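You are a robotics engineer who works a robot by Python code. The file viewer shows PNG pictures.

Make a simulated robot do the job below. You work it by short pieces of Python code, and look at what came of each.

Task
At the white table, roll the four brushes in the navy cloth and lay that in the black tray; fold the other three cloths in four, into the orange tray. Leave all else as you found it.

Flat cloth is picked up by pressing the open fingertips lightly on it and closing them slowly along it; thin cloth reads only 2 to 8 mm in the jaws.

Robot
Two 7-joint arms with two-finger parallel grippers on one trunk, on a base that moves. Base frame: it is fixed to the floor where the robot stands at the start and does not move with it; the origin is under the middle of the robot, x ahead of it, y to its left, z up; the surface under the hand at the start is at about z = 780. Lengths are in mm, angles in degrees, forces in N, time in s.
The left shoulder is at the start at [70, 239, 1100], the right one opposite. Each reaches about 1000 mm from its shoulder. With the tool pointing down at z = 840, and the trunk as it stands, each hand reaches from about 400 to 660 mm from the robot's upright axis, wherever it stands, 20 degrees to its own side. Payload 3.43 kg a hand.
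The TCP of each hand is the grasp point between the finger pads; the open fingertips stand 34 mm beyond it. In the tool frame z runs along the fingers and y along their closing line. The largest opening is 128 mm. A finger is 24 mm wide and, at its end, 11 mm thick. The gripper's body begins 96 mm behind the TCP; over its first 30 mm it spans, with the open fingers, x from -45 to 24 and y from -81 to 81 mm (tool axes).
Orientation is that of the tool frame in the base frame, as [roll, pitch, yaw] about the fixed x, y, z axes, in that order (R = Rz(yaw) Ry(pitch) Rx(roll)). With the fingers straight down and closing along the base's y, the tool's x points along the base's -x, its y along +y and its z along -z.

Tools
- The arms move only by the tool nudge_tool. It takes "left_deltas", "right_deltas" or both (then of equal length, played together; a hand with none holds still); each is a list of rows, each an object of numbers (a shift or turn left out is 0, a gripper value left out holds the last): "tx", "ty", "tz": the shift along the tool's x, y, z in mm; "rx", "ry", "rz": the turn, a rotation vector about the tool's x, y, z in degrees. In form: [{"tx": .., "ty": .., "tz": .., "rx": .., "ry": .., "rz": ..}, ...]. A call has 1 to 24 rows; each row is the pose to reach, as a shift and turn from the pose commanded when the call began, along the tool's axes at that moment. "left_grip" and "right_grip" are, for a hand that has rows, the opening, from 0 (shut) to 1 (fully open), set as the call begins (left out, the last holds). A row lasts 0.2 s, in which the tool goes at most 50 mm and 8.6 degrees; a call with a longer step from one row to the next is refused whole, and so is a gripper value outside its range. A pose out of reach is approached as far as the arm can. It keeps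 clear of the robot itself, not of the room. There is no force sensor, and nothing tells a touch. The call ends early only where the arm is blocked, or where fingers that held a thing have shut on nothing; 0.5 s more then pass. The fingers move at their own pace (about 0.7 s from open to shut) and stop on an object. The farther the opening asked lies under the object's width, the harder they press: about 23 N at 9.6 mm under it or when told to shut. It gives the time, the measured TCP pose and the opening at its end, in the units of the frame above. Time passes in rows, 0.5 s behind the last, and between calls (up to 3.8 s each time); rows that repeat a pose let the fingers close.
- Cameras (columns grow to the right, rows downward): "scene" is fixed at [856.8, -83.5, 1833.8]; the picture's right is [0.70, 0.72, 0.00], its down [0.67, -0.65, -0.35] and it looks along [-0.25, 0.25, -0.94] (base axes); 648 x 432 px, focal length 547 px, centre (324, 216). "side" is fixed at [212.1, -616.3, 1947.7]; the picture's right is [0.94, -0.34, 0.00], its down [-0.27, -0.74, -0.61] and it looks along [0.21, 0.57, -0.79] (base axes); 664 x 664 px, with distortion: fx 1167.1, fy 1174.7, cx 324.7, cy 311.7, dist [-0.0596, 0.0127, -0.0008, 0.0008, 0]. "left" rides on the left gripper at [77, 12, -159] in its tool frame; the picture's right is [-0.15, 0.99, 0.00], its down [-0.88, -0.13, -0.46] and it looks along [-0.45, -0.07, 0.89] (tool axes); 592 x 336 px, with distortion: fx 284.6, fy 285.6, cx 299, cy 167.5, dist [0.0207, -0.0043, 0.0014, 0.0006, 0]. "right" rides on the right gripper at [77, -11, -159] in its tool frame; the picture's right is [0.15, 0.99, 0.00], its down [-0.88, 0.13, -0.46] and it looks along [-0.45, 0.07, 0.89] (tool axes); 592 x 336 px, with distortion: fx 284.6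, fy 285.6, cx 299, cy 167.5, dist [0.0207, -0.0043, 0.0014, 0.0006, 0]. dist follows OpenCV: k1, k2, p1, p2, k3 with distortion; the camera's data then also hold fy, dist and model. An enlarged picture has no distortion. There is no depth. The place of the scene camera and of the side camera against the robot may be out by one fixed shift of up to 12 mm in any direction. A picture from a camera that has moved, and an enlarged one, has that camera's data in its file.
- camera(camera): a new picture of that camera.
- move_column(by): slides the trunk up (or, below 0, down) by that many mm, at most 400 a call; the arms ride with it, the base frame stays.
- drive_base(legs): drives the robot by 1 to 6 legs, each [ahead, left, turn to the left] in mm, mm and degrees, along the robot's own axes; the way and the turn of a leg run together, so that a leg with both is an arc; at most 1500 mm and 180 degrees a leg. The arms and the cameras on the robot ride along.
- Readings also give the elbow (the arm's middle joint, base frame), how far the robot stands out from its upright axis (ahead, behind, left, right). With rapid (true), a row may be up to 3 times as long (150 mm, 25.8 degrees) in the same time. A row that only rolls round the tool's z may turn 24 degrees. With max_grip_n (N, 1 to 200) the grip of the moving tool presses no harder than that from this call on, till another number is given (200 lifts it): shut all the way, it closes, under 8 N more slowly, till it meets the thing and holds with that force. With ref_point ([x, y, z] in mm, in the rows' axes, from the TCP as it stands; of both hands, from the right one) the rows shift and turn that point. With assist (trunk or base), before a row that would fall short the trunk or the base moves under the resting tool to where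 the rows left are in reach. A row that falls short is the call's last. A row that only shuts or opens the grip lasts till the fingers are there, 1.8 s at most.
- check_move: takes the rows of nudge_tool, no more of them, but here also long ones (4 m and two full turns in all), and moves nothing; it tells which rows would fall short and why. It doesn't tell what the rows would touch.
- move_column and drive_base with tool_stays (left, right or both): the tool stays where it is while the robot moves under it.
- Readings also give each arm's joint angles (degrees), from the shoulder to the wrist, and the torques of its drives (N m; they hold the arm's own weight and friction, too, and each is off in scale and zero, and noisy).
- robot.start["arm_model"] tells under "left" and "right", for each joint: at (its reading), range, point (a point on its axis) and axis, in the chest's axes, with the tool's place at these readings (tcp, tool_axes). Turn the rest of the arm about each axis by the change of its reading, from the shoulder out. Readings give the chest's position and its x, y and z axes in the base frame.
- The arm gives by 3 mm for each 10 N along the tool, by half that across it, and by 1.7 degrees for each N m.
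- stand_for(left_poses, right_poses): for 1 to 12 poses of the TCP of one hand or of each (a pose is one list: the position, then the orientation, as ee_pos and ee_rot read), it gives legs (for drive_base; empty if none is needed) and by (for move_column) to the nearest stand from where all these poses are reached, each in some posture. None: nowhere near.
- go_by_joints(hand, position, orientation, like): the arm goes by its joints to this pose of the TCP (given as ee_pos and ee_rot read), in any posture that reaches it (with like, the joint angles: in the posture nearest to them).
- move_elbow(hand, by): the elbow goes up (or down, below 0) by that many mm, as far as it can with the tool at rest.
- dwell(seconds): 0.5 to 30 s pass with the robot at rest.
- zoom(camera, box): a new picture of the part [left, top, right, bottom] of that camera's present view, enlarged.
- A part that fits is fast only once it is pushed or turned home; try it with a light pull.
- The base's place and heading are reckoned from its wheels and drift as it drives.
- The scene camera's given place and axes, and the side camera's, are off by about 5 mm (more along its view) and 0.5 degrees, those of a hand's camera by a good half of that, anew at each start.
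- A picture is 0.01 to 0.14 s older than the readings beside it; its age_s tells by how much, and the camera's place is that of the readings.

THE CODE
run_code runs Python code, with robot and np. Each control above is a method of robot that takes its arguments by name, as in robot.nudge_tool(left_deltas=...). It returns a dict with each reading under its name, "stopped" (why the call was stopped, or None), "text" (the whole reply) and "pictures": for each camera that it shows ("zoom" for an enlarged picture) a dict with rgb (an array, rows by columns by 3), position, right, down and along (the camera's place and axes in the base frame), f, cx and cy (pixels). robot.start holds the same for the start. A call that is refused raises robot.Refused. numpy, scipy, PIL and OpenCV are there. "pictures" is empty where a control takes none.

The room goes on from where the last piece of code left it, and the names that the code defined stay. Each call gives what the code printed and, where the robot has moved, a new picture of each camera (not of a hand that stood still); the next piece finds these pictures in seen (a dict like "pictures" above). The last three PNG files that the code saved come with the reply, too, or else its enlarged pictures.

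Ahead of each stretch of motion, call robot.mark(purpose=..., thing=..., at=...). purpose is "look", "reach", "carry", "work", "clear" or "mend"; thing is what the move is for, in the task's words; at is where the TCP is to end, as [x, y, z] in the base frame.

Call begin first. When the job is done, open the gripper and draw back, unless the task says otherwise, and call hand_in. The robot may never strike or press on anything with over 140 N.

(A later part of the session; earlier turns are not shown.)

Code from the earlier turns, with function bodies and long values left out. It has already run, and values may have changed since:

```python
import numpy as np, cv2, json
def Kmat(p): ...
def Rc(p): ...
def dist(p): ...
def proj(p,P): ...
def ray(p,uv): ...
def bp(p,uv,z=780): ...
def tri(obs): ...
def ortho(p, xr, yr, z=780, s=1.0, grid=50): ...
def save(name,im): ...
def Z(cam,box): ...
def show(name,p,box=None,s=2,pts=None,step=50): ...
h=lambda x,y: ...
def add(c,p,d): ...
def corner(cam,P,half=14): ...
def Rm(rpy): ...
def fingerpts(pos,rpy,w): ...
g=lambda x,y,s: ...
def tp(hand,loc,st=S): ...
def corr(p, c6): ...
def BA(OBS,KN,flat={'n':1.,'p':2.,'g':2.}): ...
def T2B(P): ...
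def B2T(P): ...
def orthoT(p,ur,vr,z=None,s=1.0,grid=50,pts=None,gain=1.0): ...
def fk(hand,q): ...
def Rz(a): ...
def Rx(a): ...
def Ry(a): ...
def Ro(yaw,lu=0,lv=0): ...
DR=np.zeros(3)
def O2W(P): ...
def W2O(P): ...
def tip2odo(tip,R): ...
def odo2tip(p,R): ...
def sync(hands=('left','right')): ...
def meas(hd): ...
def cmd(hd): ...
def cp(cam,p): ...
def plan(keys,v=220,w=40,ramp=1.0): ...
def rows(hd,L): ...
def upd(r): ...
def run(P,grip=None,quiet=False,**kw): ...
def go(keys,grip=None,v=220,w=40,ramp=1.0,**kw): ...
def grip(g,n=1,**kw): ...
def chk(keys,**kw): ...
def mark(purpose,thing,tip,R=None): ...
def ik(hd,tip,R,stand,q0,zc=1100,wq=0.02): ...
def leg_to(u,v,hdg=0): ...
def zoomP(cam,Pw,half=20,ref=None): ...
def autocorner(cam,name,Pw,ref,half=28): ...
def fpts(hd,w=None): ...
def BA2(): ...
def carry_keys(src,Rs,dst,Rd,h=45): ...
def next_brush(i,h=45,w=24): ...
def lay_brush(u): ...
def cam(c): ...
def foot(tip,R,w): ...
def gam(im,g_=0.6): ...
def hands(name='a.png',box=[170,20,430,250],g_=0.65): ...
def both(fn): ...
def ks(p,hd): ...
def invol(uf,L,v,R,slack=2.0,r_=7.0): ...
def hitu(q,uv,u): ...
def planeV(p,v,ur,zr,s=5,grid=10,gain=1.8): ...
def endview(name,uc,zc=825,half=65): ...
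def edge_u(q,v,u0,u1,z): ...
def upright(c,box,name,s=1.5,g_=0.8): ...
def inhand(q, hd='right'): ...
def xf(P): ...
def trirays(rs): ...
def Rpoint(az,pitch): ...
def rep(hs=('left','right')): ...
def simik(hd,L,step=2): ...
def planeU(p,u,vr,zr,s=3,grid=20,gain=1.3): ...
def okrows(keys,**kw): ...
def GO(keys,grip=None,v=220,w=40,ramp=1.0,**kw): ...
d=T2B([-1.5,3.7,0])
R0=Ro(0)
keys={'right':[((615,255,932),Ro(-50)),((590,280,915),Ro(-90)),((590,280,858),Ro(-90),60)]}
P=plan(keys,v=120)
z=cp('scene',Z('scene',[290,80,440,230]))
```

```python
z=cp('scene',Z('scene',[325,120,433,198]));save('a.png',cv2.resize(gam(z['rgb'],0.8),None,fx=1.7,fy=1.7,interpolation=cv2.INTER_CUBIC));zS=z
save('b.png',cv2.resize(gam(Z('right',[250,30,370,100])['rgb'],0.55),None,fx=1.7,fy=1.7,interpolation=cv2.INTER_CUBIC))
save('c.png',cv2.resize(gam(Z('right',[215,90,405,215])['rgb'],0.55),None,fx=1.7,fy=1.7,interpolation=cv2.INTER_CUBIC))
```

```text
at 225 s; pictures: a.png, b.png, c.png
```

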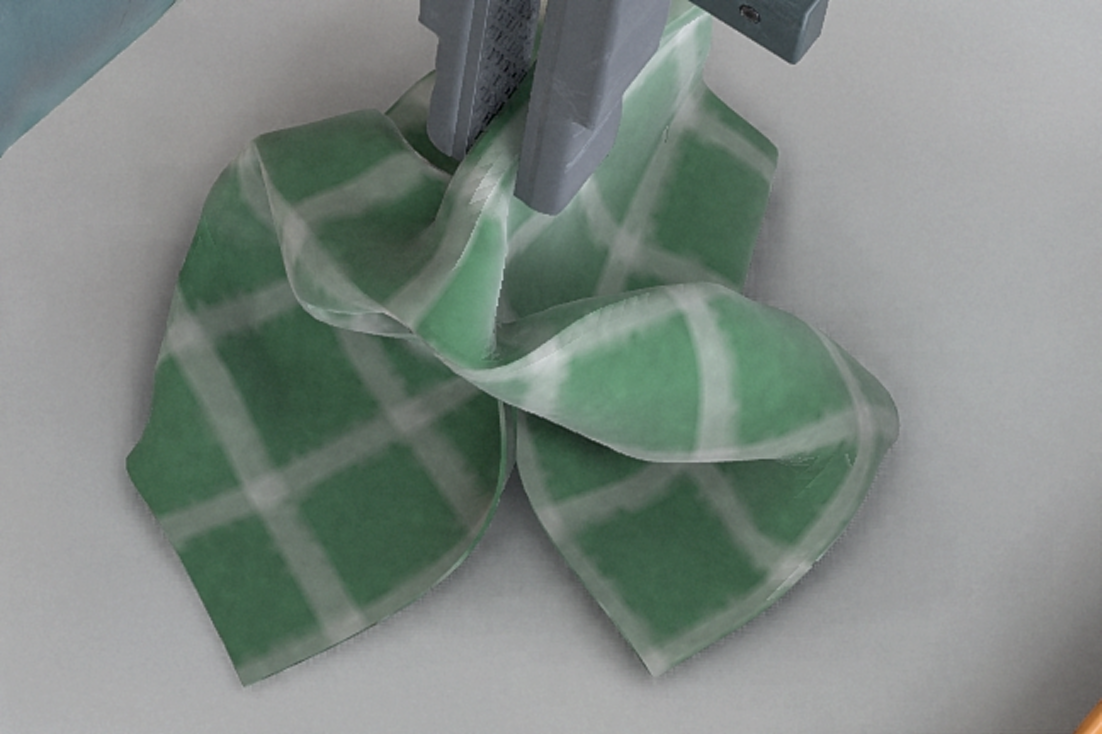

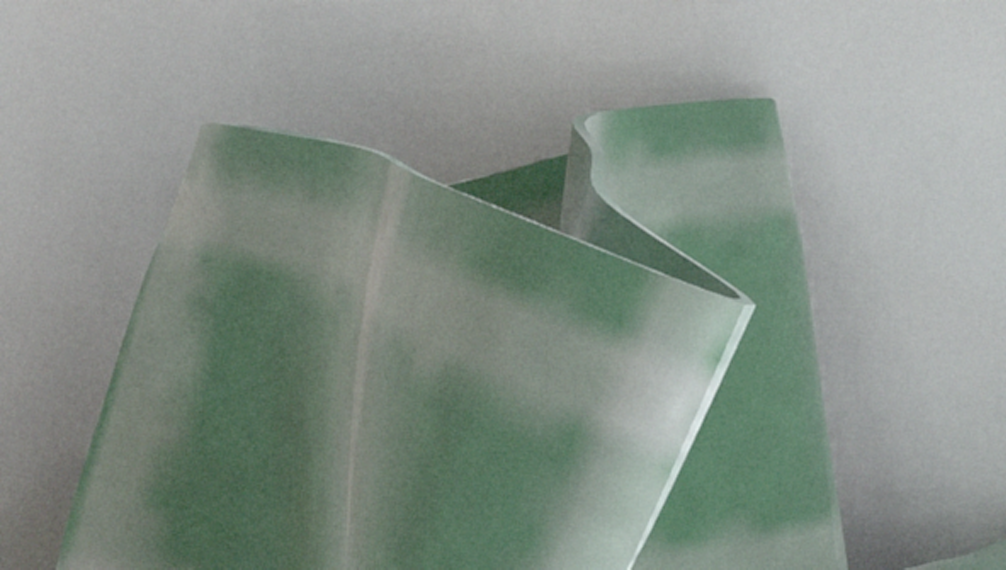

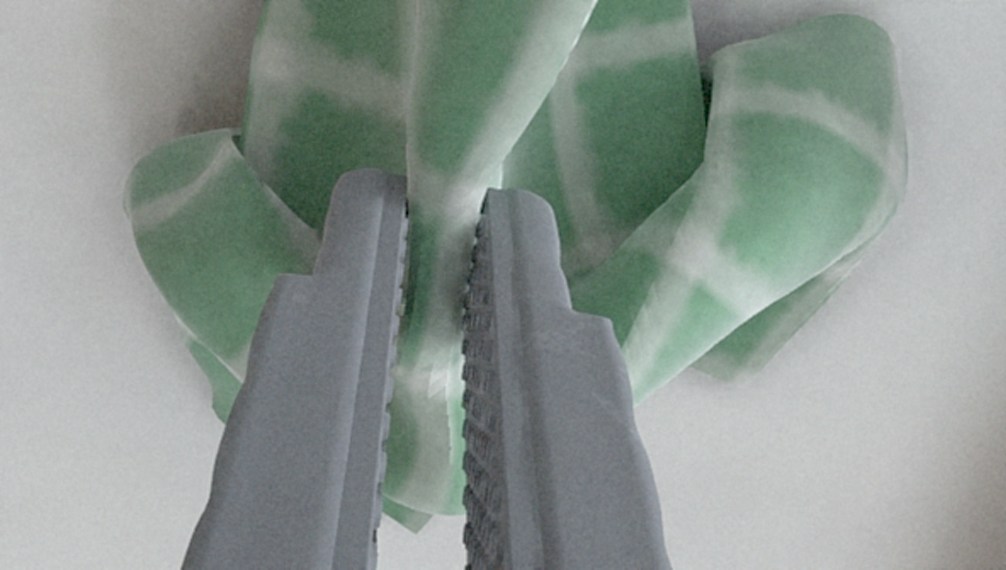

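```python
mark('mend','green cloth',(650,275,1015),Ro(58))
keys={'right':[((595,278,930),Ro(-82)),((615,277,1000),Ro(-35)),((650,275,1015),Ro(58))]}
P=plan(keys,v=150,w=41);simik('right',P['right'],5)
GO(keys,v=150,w=41)
z=cp('scene',Z('scene',[310,60,460,220]));save('a.png',cv2.resize(gam(z['rgb'],0.8),None,fx=1.3,fy=1.3,interpolation=cv2.INTER_CUBIC))
save('b.png',gam(Z('right',[180,20,420,200])['rgb'],0.65))
save('c.png',gam(Z('side',[220,40,460,280])['rgb'],0.75))
```

```text
right 0 [ 101   46 -111  130  -93   75   -7] elb [ 522.  -40. 1230.] err 0.0
right 5 [ 110   47 -103  127  -78   83  -44] elb [ 506.  -44. 1282.] err 0.0
right 10 [110  46 -99 123 -76  87 -86] elb [ 508.  -42. 1283.] err 0.0
right 15 [ 107   46  -95  120  -76   90 -128] elb [ 513.  -39. 1274.] err 0.0
right 20 [ 105   45  -93  118  -77   92 -166] elb [ 518.  -36. 1264.] err 0.0
t 229.5 rows 21
  right tip [ 650.16  275.37 1014.3 ] off [ 0.16  0.37 -0.7 ] ang 0.2 w 2.8 q [106, 46, -93, 118, -76, 92, -165] elb [ 518.  -37. 1267.]
at 231 s; pictures: scene, right, side, a.png, b.png, c.png
```

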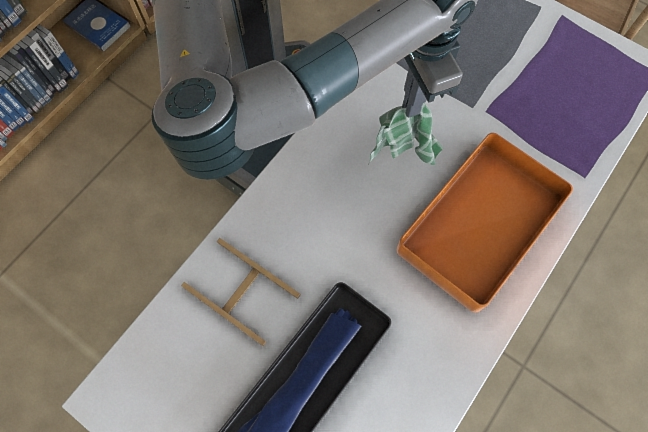

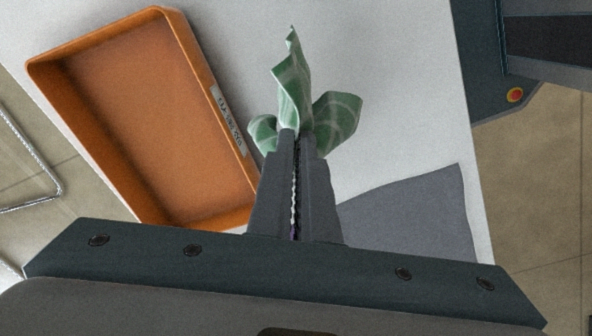

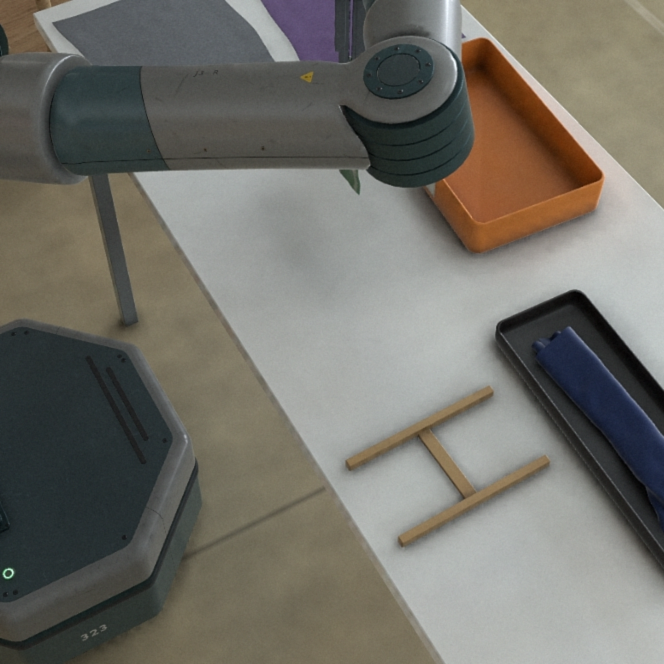

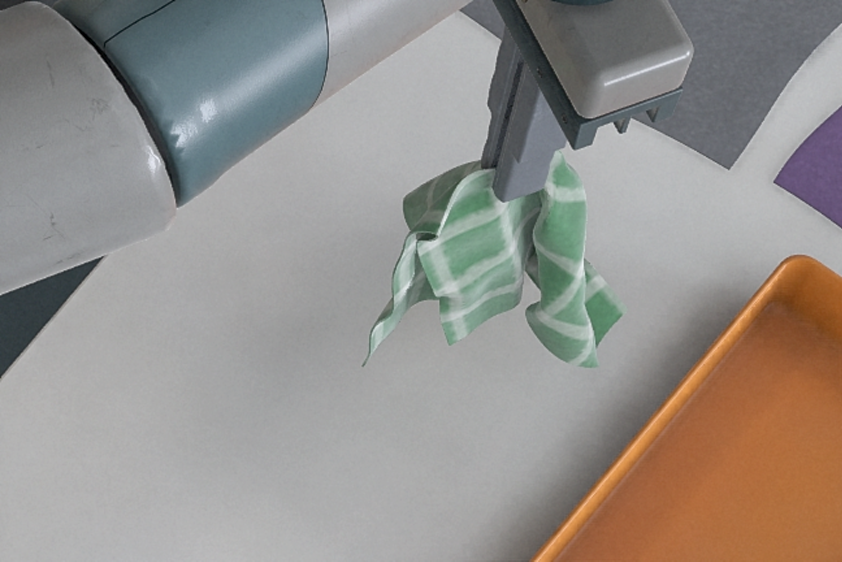

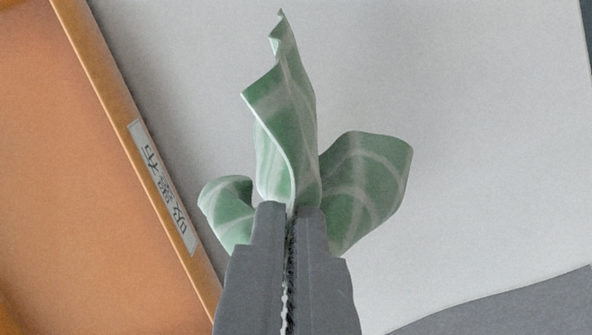

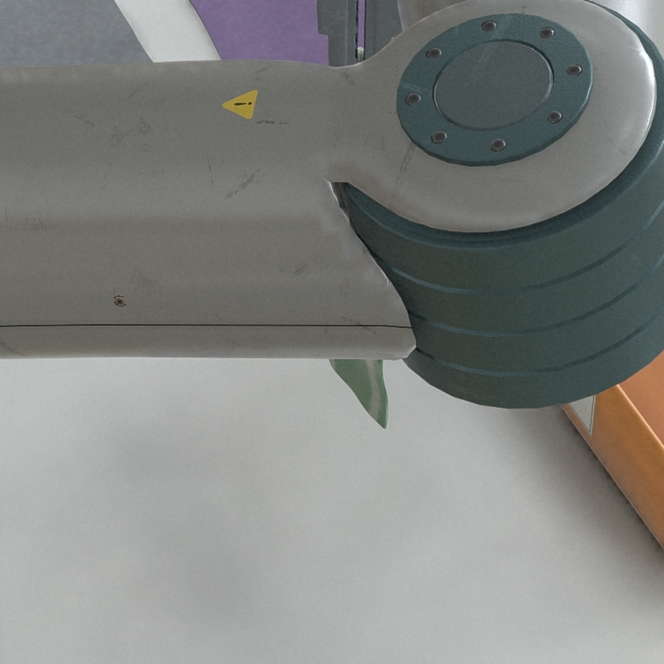

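```python
d=np.array([-np.cos(np.radians(58)),-np.sin(np.radians(58)),0]);p0=np.array([655,283,0.])
keys={'right':[(p0+d*x+[0,0,z],Ro(58)) for x,z in[(8,985),(45,945),(95,895),(145,860),(190,848)]]}
P=plan(keys,v=130);simik('right',P['right'],4)
mark('mend','green cloth',keys['right'][-1][0],Ro(58))
GO(keys,v=130)
z=cp('scene',Z('scene',[270,100,450,260]));save('a.png',cv2.resize(gam(z['rgb'],0.8),None,fx=1.5,fy=1.5,interpolation=cv2.INTER_CUBIC));zS=z
save('b.png',gam(Z('right',[120,40,480,260])['rgb'],0.65))
z=cp('side',Z('side',[240,150,440,350]));save('c.png',gam(z['rgb'],0.75));zD=z
```

```text
right 0 [ 105   45  -94  118  -78   91 -165] elb [ 520.  -36. 1260.] err 0.0
right 4 [  98   53  -98  125  -86   86 -166] elb [ 486.  -77. 1218.] err 0.0
right 8 [ 109   61 -122  130  -93   73 -170] elb [ 433. -114. 1239.] err 0.5
right 11 [ 124   63 -145  134  -98   63 -170] elb [ 398. -126. 1276.] err 8.5
right hand would fall short: row 12 (row 12: joint 3, 7 at its end (1 is at the shoulder); short by 8.0 mm and 0.0 degrees; another posture of the arm reaches the last pose; with assist the robot looks for a place from which the rows are in reach)
Traceback (most recent call last):
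  File "code103", line 5, in <module>
    GO(keys,v=130)
    ~~^^^^^^^^^^^^
  File "code83", line 4, in GO
    print(r['text']);raise RuntimeError('not reachable')
                     ^^^^^^^^^^^^^^^^^^^^^^^^^^^^^^^^^^^
RuntimeError: not reachable
at 231 s; pictures: scene, side
```

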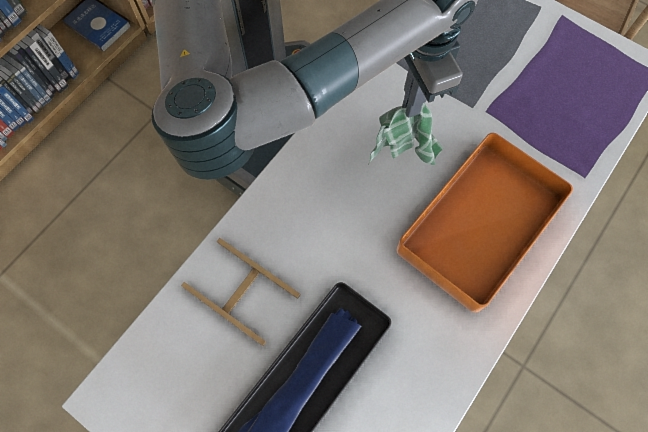

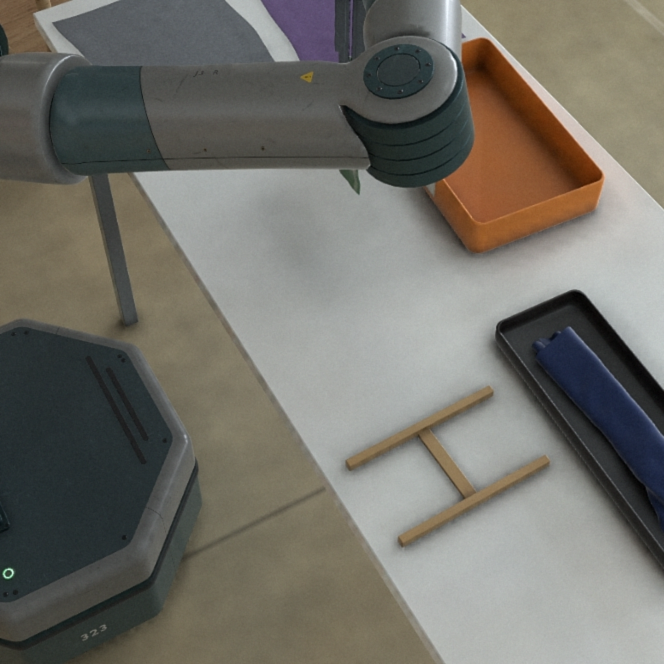

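```python
AZ=42
d=np.array([-np.cos(np.radians(AZ+3)),-np.sin(np.radians(AZ+3)),0]);p0=np.array([676,312,0.])
keys={'right':[(p0+d*x+[0,0,z],Ro(AZ)) for x,z in[(8,988),(45,945),(95,895),(145,860),(185,850)]]}
P=plan(keys,v=130);simik('right',P['right'],4)
mark('mend','green cloth',keys['right'][-1][0],Ro(AZ))
GO(keys,v=130)
z=cp('scene',Z('scene',[270,90,450,250]));save('a.png',cv2.resize(gam(z['rgb'],0.8),None,fx=1.5,fy=1.5,interpolation=cv2.INTER_CUBIC));zS=z
save('b.png',gam(Z('right',[120,40,480,260])['rgb'],0.65))
z=cp('side',Z('side',[240,130,440,330]));save('c.png',gam(z['rgb'],0.75));zD=z
```

```text
right 0 [ 105   44  -94  117  -77   91 -162] elb [ 525.  -28. 1266.] err 0.0
right 4 [ 101   45  -97  120  -83   86 -147] elb [ 527.  -33. 1237.] err 0.0
right 8 [  95   54 -102  129  -92   82 -146] elb [ 484.  -80. 1199.] err 0.0
right 12 [  92   64 -105  137  -99   81 -149] elb [ 419. -127. 1180.] err 0.0
t 233.6 rows 13
  right tip [545.44 181.58 849.1 ] off [ 0.25  0.39 -0.9 ] ang 0.2 w 2.8 q [92, 65, -104, 138, -99, 81, -148] elb [ 418. -128. 1178.]
at 234 s; pictures: scene, right, side, a.png, b.png, c.png
```

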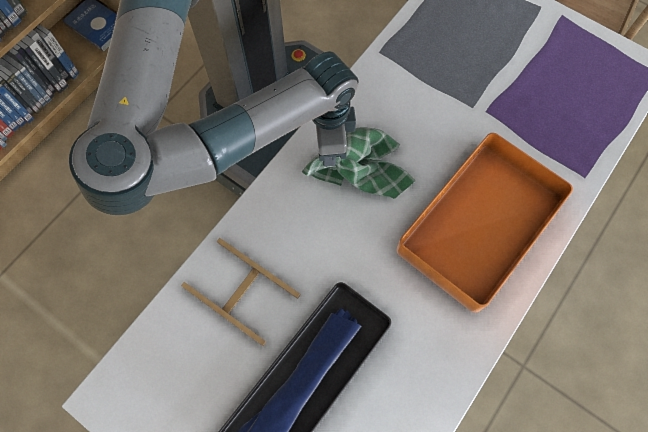

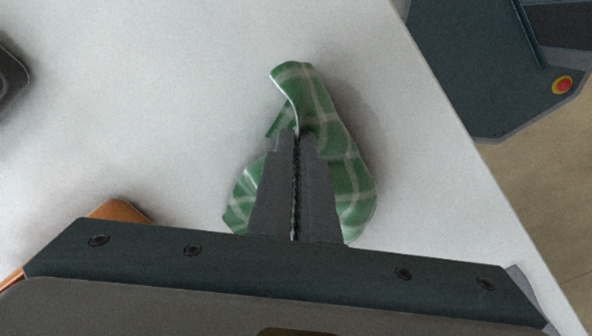

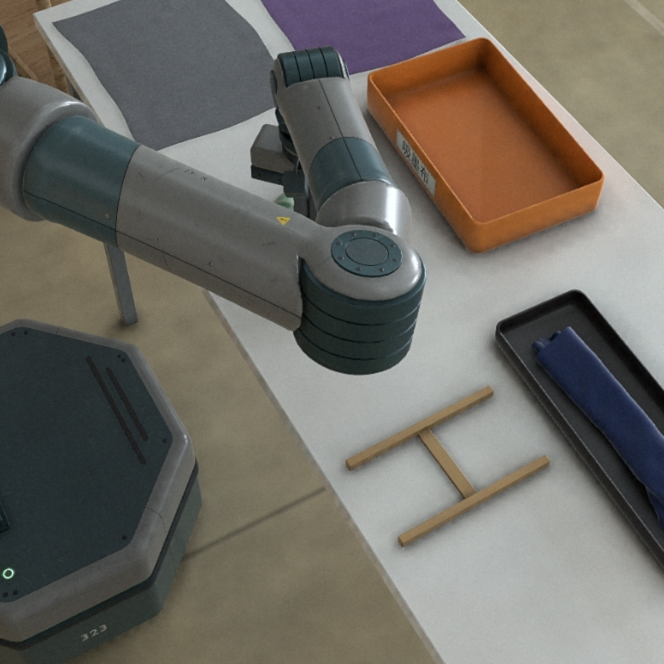

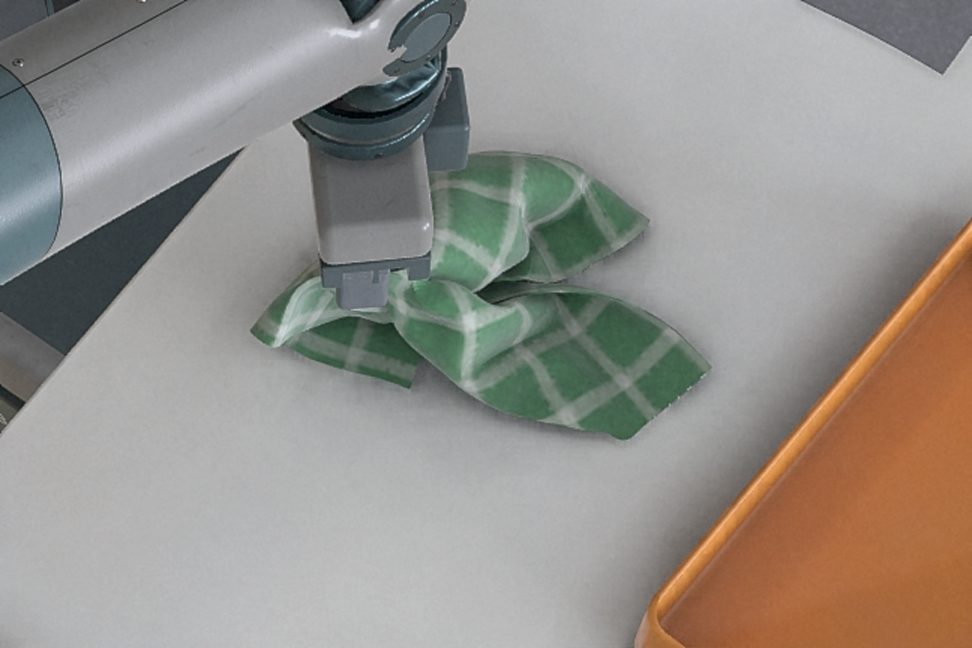

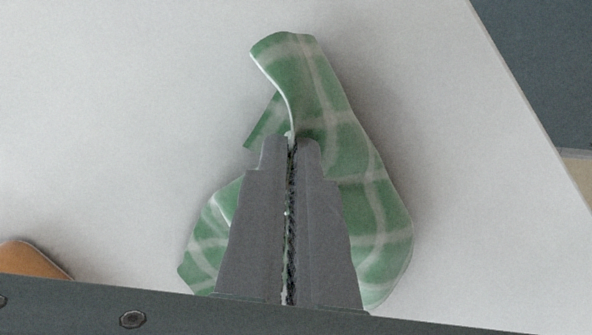

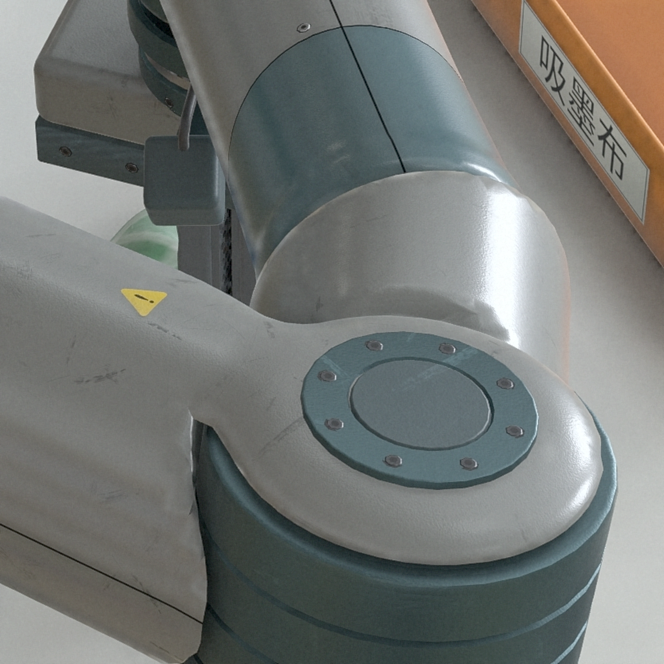

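```python
z=cp('scene',Z('scene',[335,120,425,205]));zS=z
save('a.png',orthoT(z,(540,740),(150,380),s=4.5,gain=1.25,z=782,grid=20))
save('b.png',cv2.resize(gam(z['rgb'],0.8),None,fx=1.7,fy=1.7,interpolation=cv2.INTER_CUBIC))
```

```text
at 234 s; pictures: a.png, b.png
```

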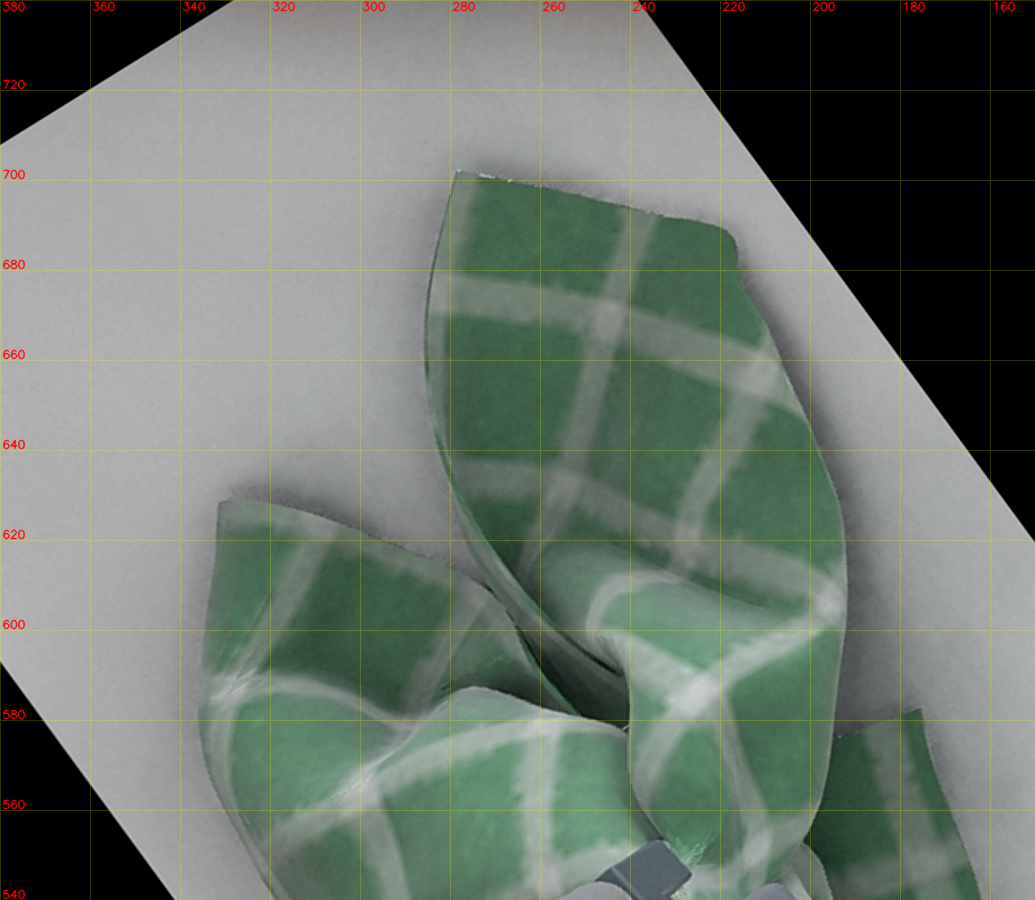

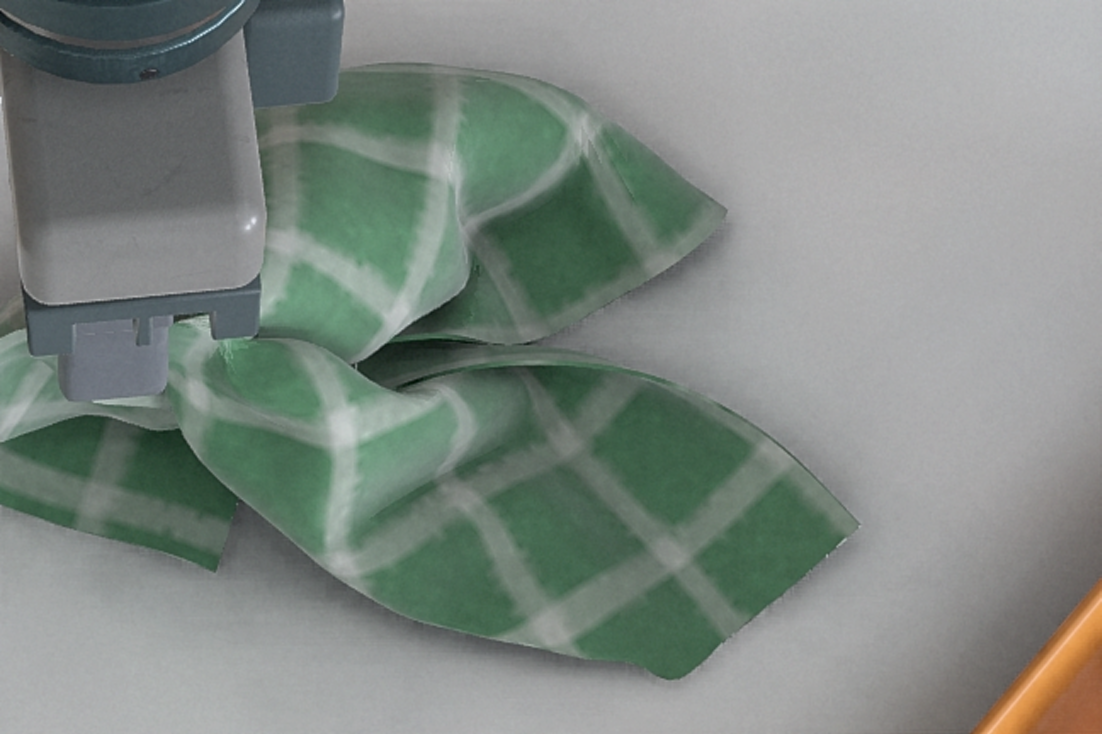

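```python
RL=Ro(-90,lv=16)
pr=cmd('right')[0]
keys={'left':[((600,500,870),Ro(-90,lv=10)),((616,335,835),RL),((617,323,805),RL,80)],
      'right':[(pr,Ro(AZ,lv=-6)),(pr,Ro(AZ,lv=-12)),(pr,Ro(AZ,lv=-12))]}
r,P=okrows(keys,v=220);print(r['text']);simik('left',P['left'],4);simik('right',P['right'],6)
mark('mend','green cloth',(617,323,805),RL)
GO(keys,v=220,grip={'left':0})
z=cp('scene',Z('scene',[310,90,440,215]));save('a.png',cv2.resize(gam(z['rgb'],0.8),None,fx=1.5,fy=1.5,interpolation=cv2.INTER_CUBIC));zS=z
l=cam('left');save('b.png',gam(show(None,l,[100,40,500,250],s=2.5,pts=proj(l,T2B(np.array([[629,331,782],[617,323,782],[610,272,782]])))),0.6))
```

```text
every row is in reach
left 0 [ 108   58 -122  133   86  -70  -17] elb [ 447. 1072. 1243.] err 0.0
left 4 [ 103   36 -114  129   88  -64    1] elb [ 562.  950. 1251.] err 0.0
left 8 [  98   16 -108  116   88  -60    9] elb [ 621.  812. 1231.] err 0.0
left 12 [  91    4 -109  102   84  -56   10] elb [ 633.  719. 1180.] err 0.0
left 13 [  91    3 -109  102   84  -55   10] elb [ 633.  717. 1175.] err 0.0
right 0 [  91   64 -104  137  -99   81 -149] elb [ 418. -128. 1178.] err 0.0
right 6 [  91   68 -103  136  -97   76 -154] elb [ 393. -141. 1176.] err 0.0
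right 12 [  90   73 -103  134  -93   70 -161] elb [ 363. -154. 1172.] err 0.0
right 13 [  90   73 -103  134  -93   70 -161] elb [ 363. -154. 1172.] err 0.0
t 237.8 rows 14
  left tip [617.33 323.14 804.48] off [ 0.33  0.14 -0.52] ang 0.2 w 0.0 q [91, 3, -109, 103, 83, -56, 11] elb [ 634.  718. 1177.]
  right tip [545.58 181.06 849.75] off [ 0.39 -0.13 -0.25] ang 0.2 w 2.8 q [91, 73, -104, 135, -94, 70, -160] elb [ 363. -155. 1175.]
at 238 s; pictures: scene, right, left, side, a.png, b.png
```

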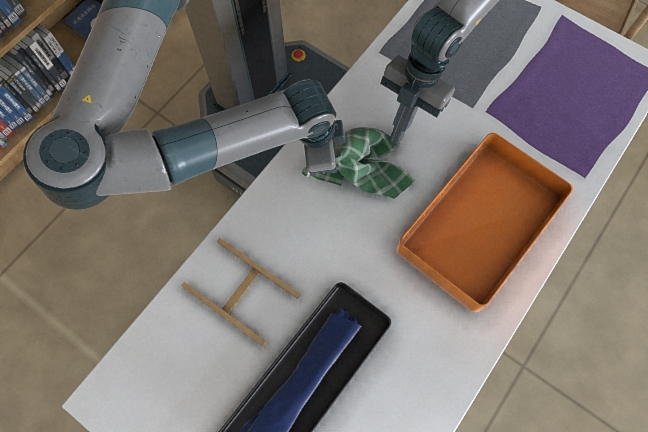

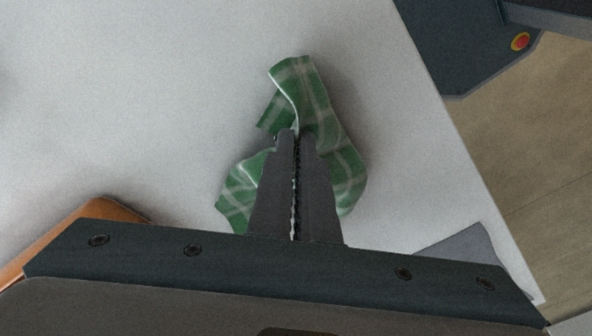

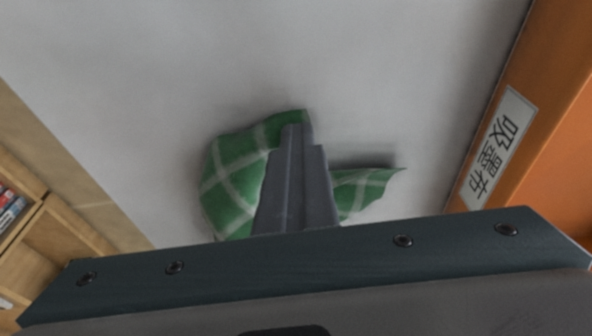

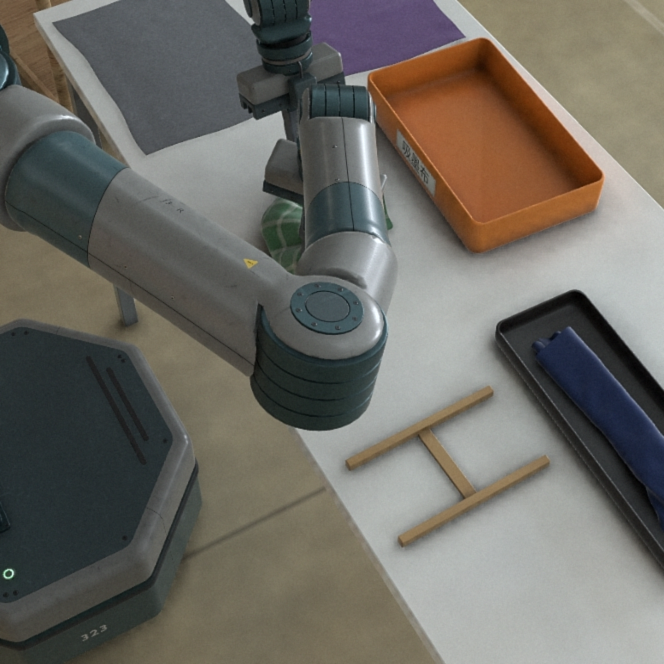

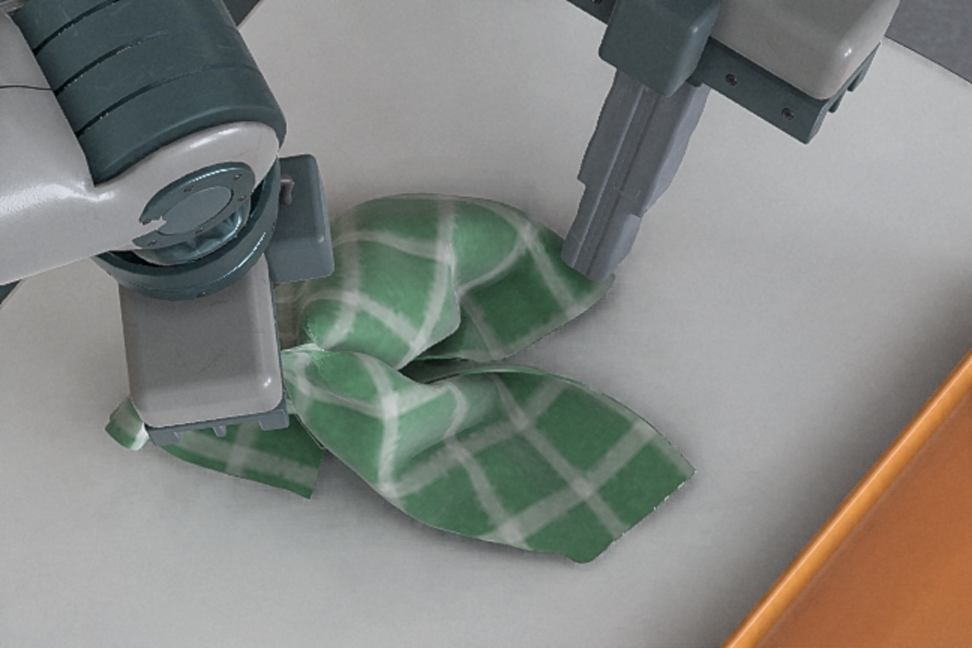

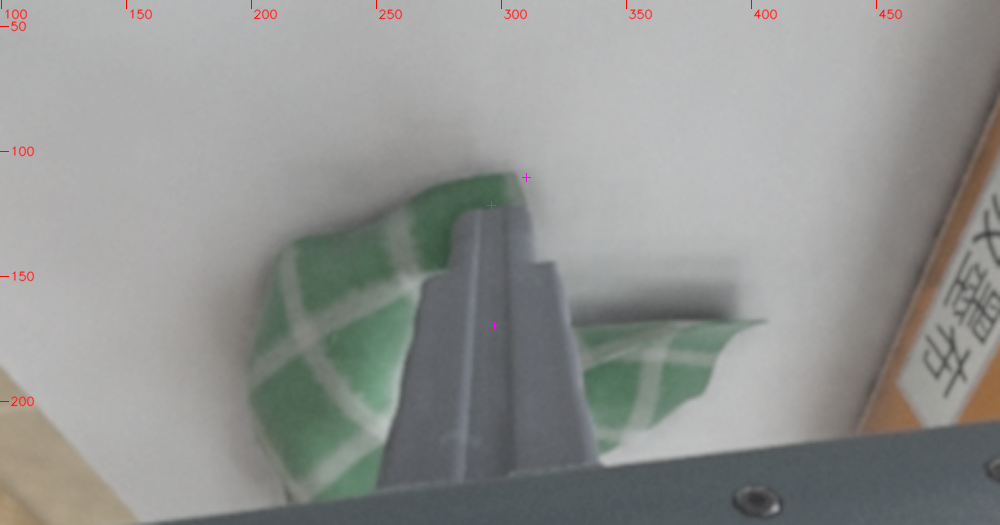

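```python
mark('mend','green cloth',(578,350,782),Ro(-65,lv=14))
keys={'left':[((614,313,792),RL,80),((613,311,781.6),RL,40),((606,326,781.6),Ro(-84,lv=16),70),((578,350,781.6),Ro(-65,lv=14),70)]}
GO({'left':keys['left'][:2]},v=80,quiet=True)
GO({'left':keys['left'][2:]},v=80)
z=cp('scene',Z('scene',[310,90,440,215]));save('a.png',cv2.resize(gam(z['rgb'],0.8),None,fx=1.5,fy=1.5,interpolation=cv2.INTER_CUBIC));zS=z
save('b.png',orthoT(z,(500,740),(150,400),s=3.5,gain=1.25,z=782,grid=20))
```

```text
t 240.5 rows 5
  left tip [579.43 349.2  784.7 ] off [ 1.43 -0.8   3.1 ] ang 0.4 w 0.0 q [89, 5, -110, 110, 76, -58, 44] elb [ 634.  730. 1159.]
at 240 s; pictures: scene, left, side, a.png, b.png
```

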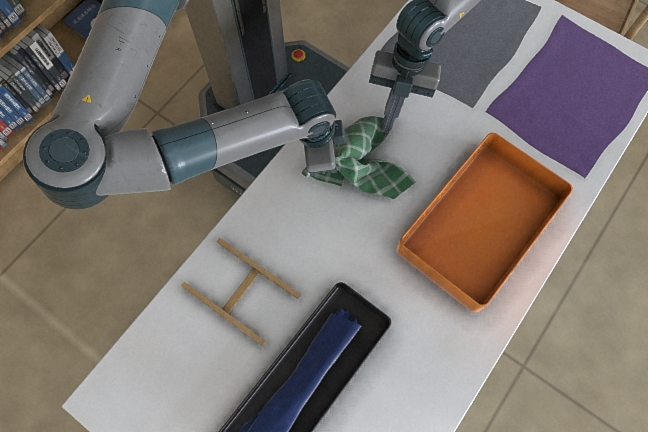

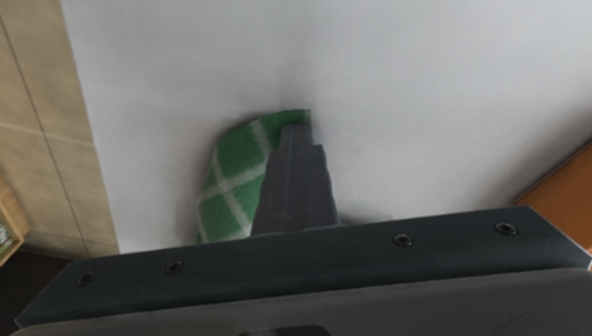

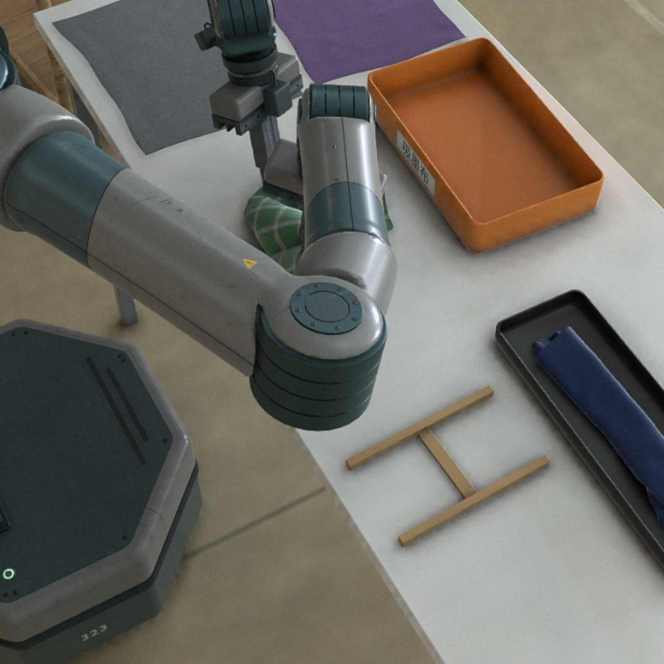

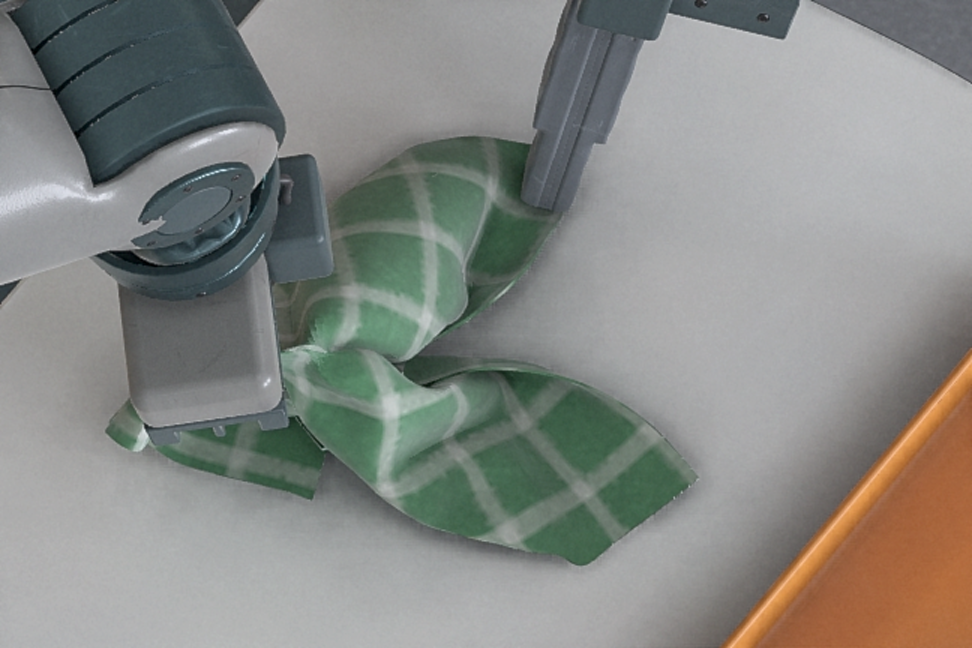

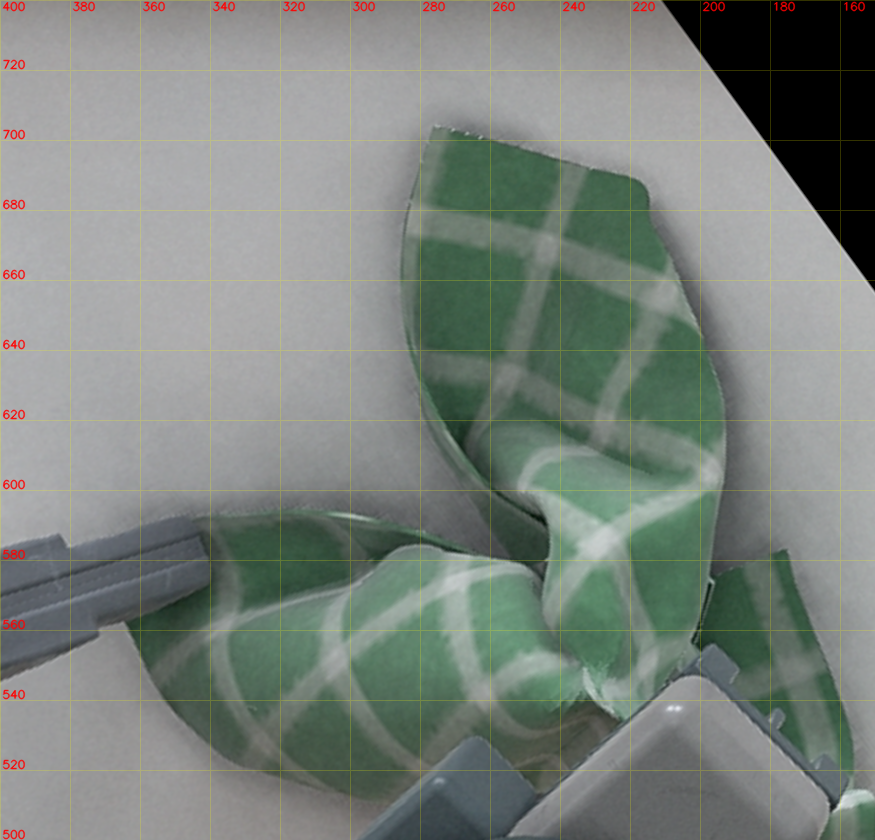

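```python
RC=Ro(-104)
GO({'left':[((578,350,806),Ro(-70,lv=12))]},v=100,quiet=True)
mark('mend','green cloth',(567,336,808),RC)
GO({'left':[((567,338,810),RC)]},v=120,grip={'left':64})
z=cp('scene',Z('scene',[310,90,440,215]));save('a.png',cv2.resize(gam(z['rgb'],0.8),None,fx=1.5,fy=1.5,interpolation=cv2.INTER_CUBIC));zS=z
l=cp('left',Z('left',[170,40,430,230]))
ft=foot((567,336,780),RC,64)
save('b.png',np.hstack([orthoT(l,(490,640),(260,400),s=4,gain=1.5,z=782,grid=20,pts=ft),orthoT(z,(490,640),(260,400),s=4,gain=1.25,z=782,grid=20,pts=ft)]))
```

```text
t 243.2 rows 6
  left tip [566.93 338.66 809.2 ] off [-0.07  0.66 -0.8 ] ang 0.3 w 63.7 q [95, -6, -110, 103, 90, -69, 4] elb [ 627.  649. 1204.]
at 243 s; pictures: scene, left, side, a.png, b.png
```

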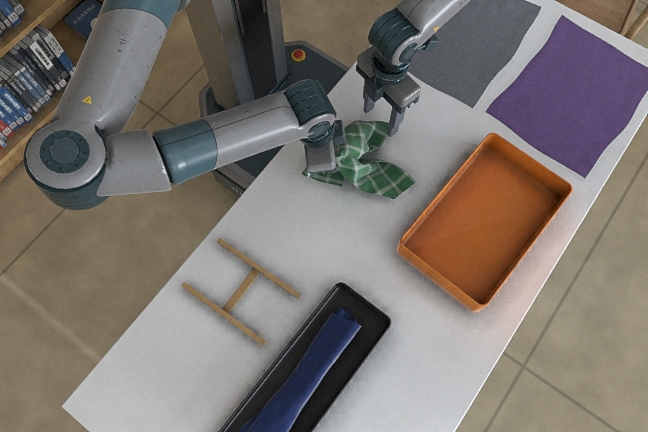

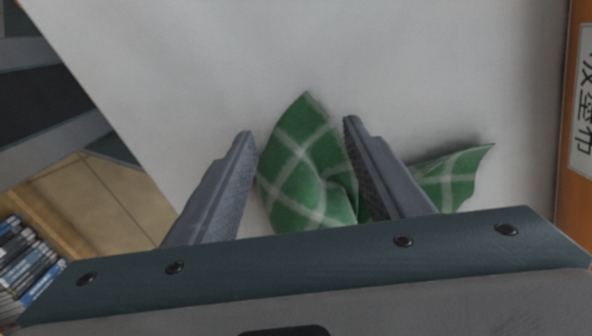

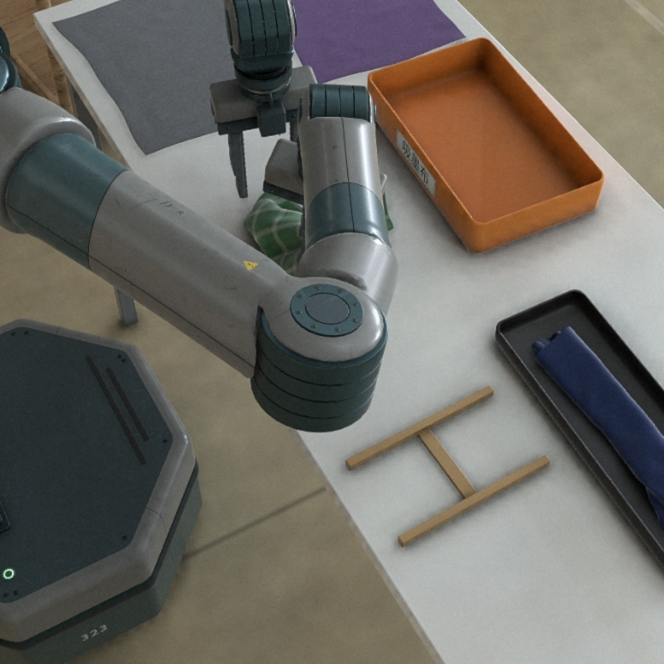

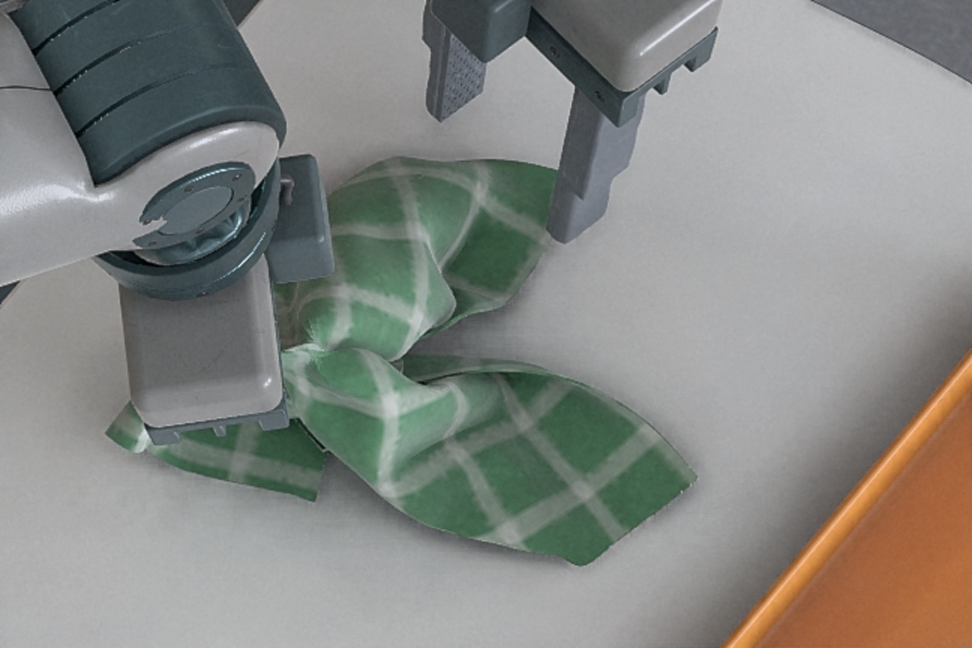

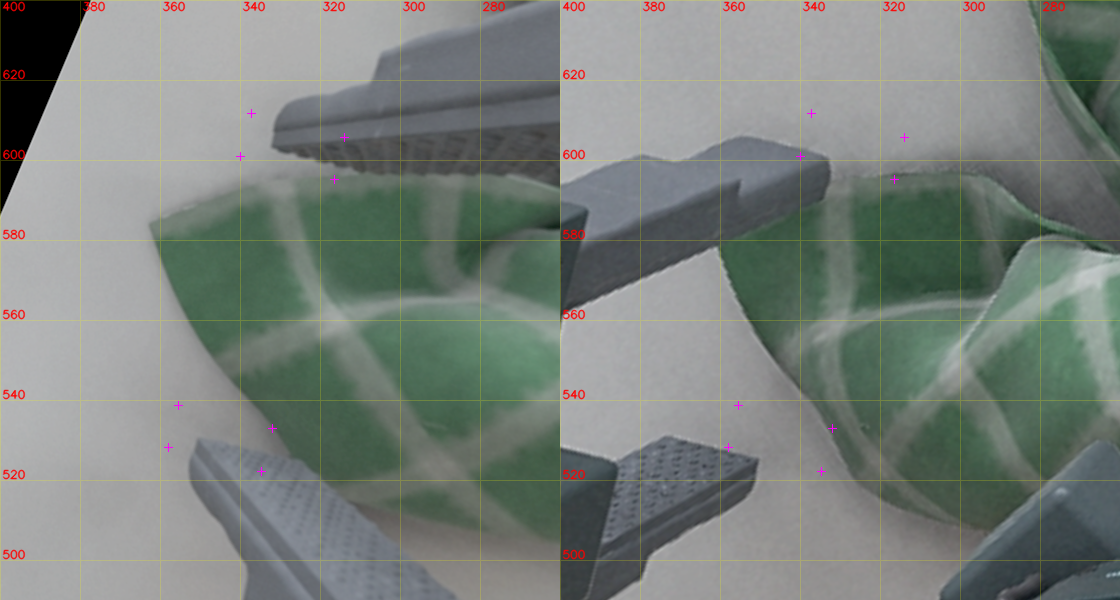

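```python
RC=Ro(-111)
mark('reach','green cloth',(568,324,779),RC)
GO({'left':[((568,326,795),RC,80),((568,324,779.0),RC,40)]},v=100,grip={'left':58},quiet=True)
grip({'left':0},max_grip_n=20)
z=cp('scene',Z('scene',[310,90,440,215]));save('a.png',cv2.resize(gam(z['rgb'],0.8),None,fx=1.5,fy=1.5,interpolation=cv2.INTER_CUBIC));zS=z
save('b.png',gam(Z('left',[190,60,410,220])['rgb'],0.6))
```

```text
t 246.3 rows 1
  left tip [568.1  323.89 781.7 ] off [ 0.1  -0.11  2.7 ] ang 0.3 w 3.2 q [92, -8, -112, 99, 88, -68, -4] elb [ 626.  634. 1180.]
at 246 s; pictures: scene, left, side, a.png, b.png
```

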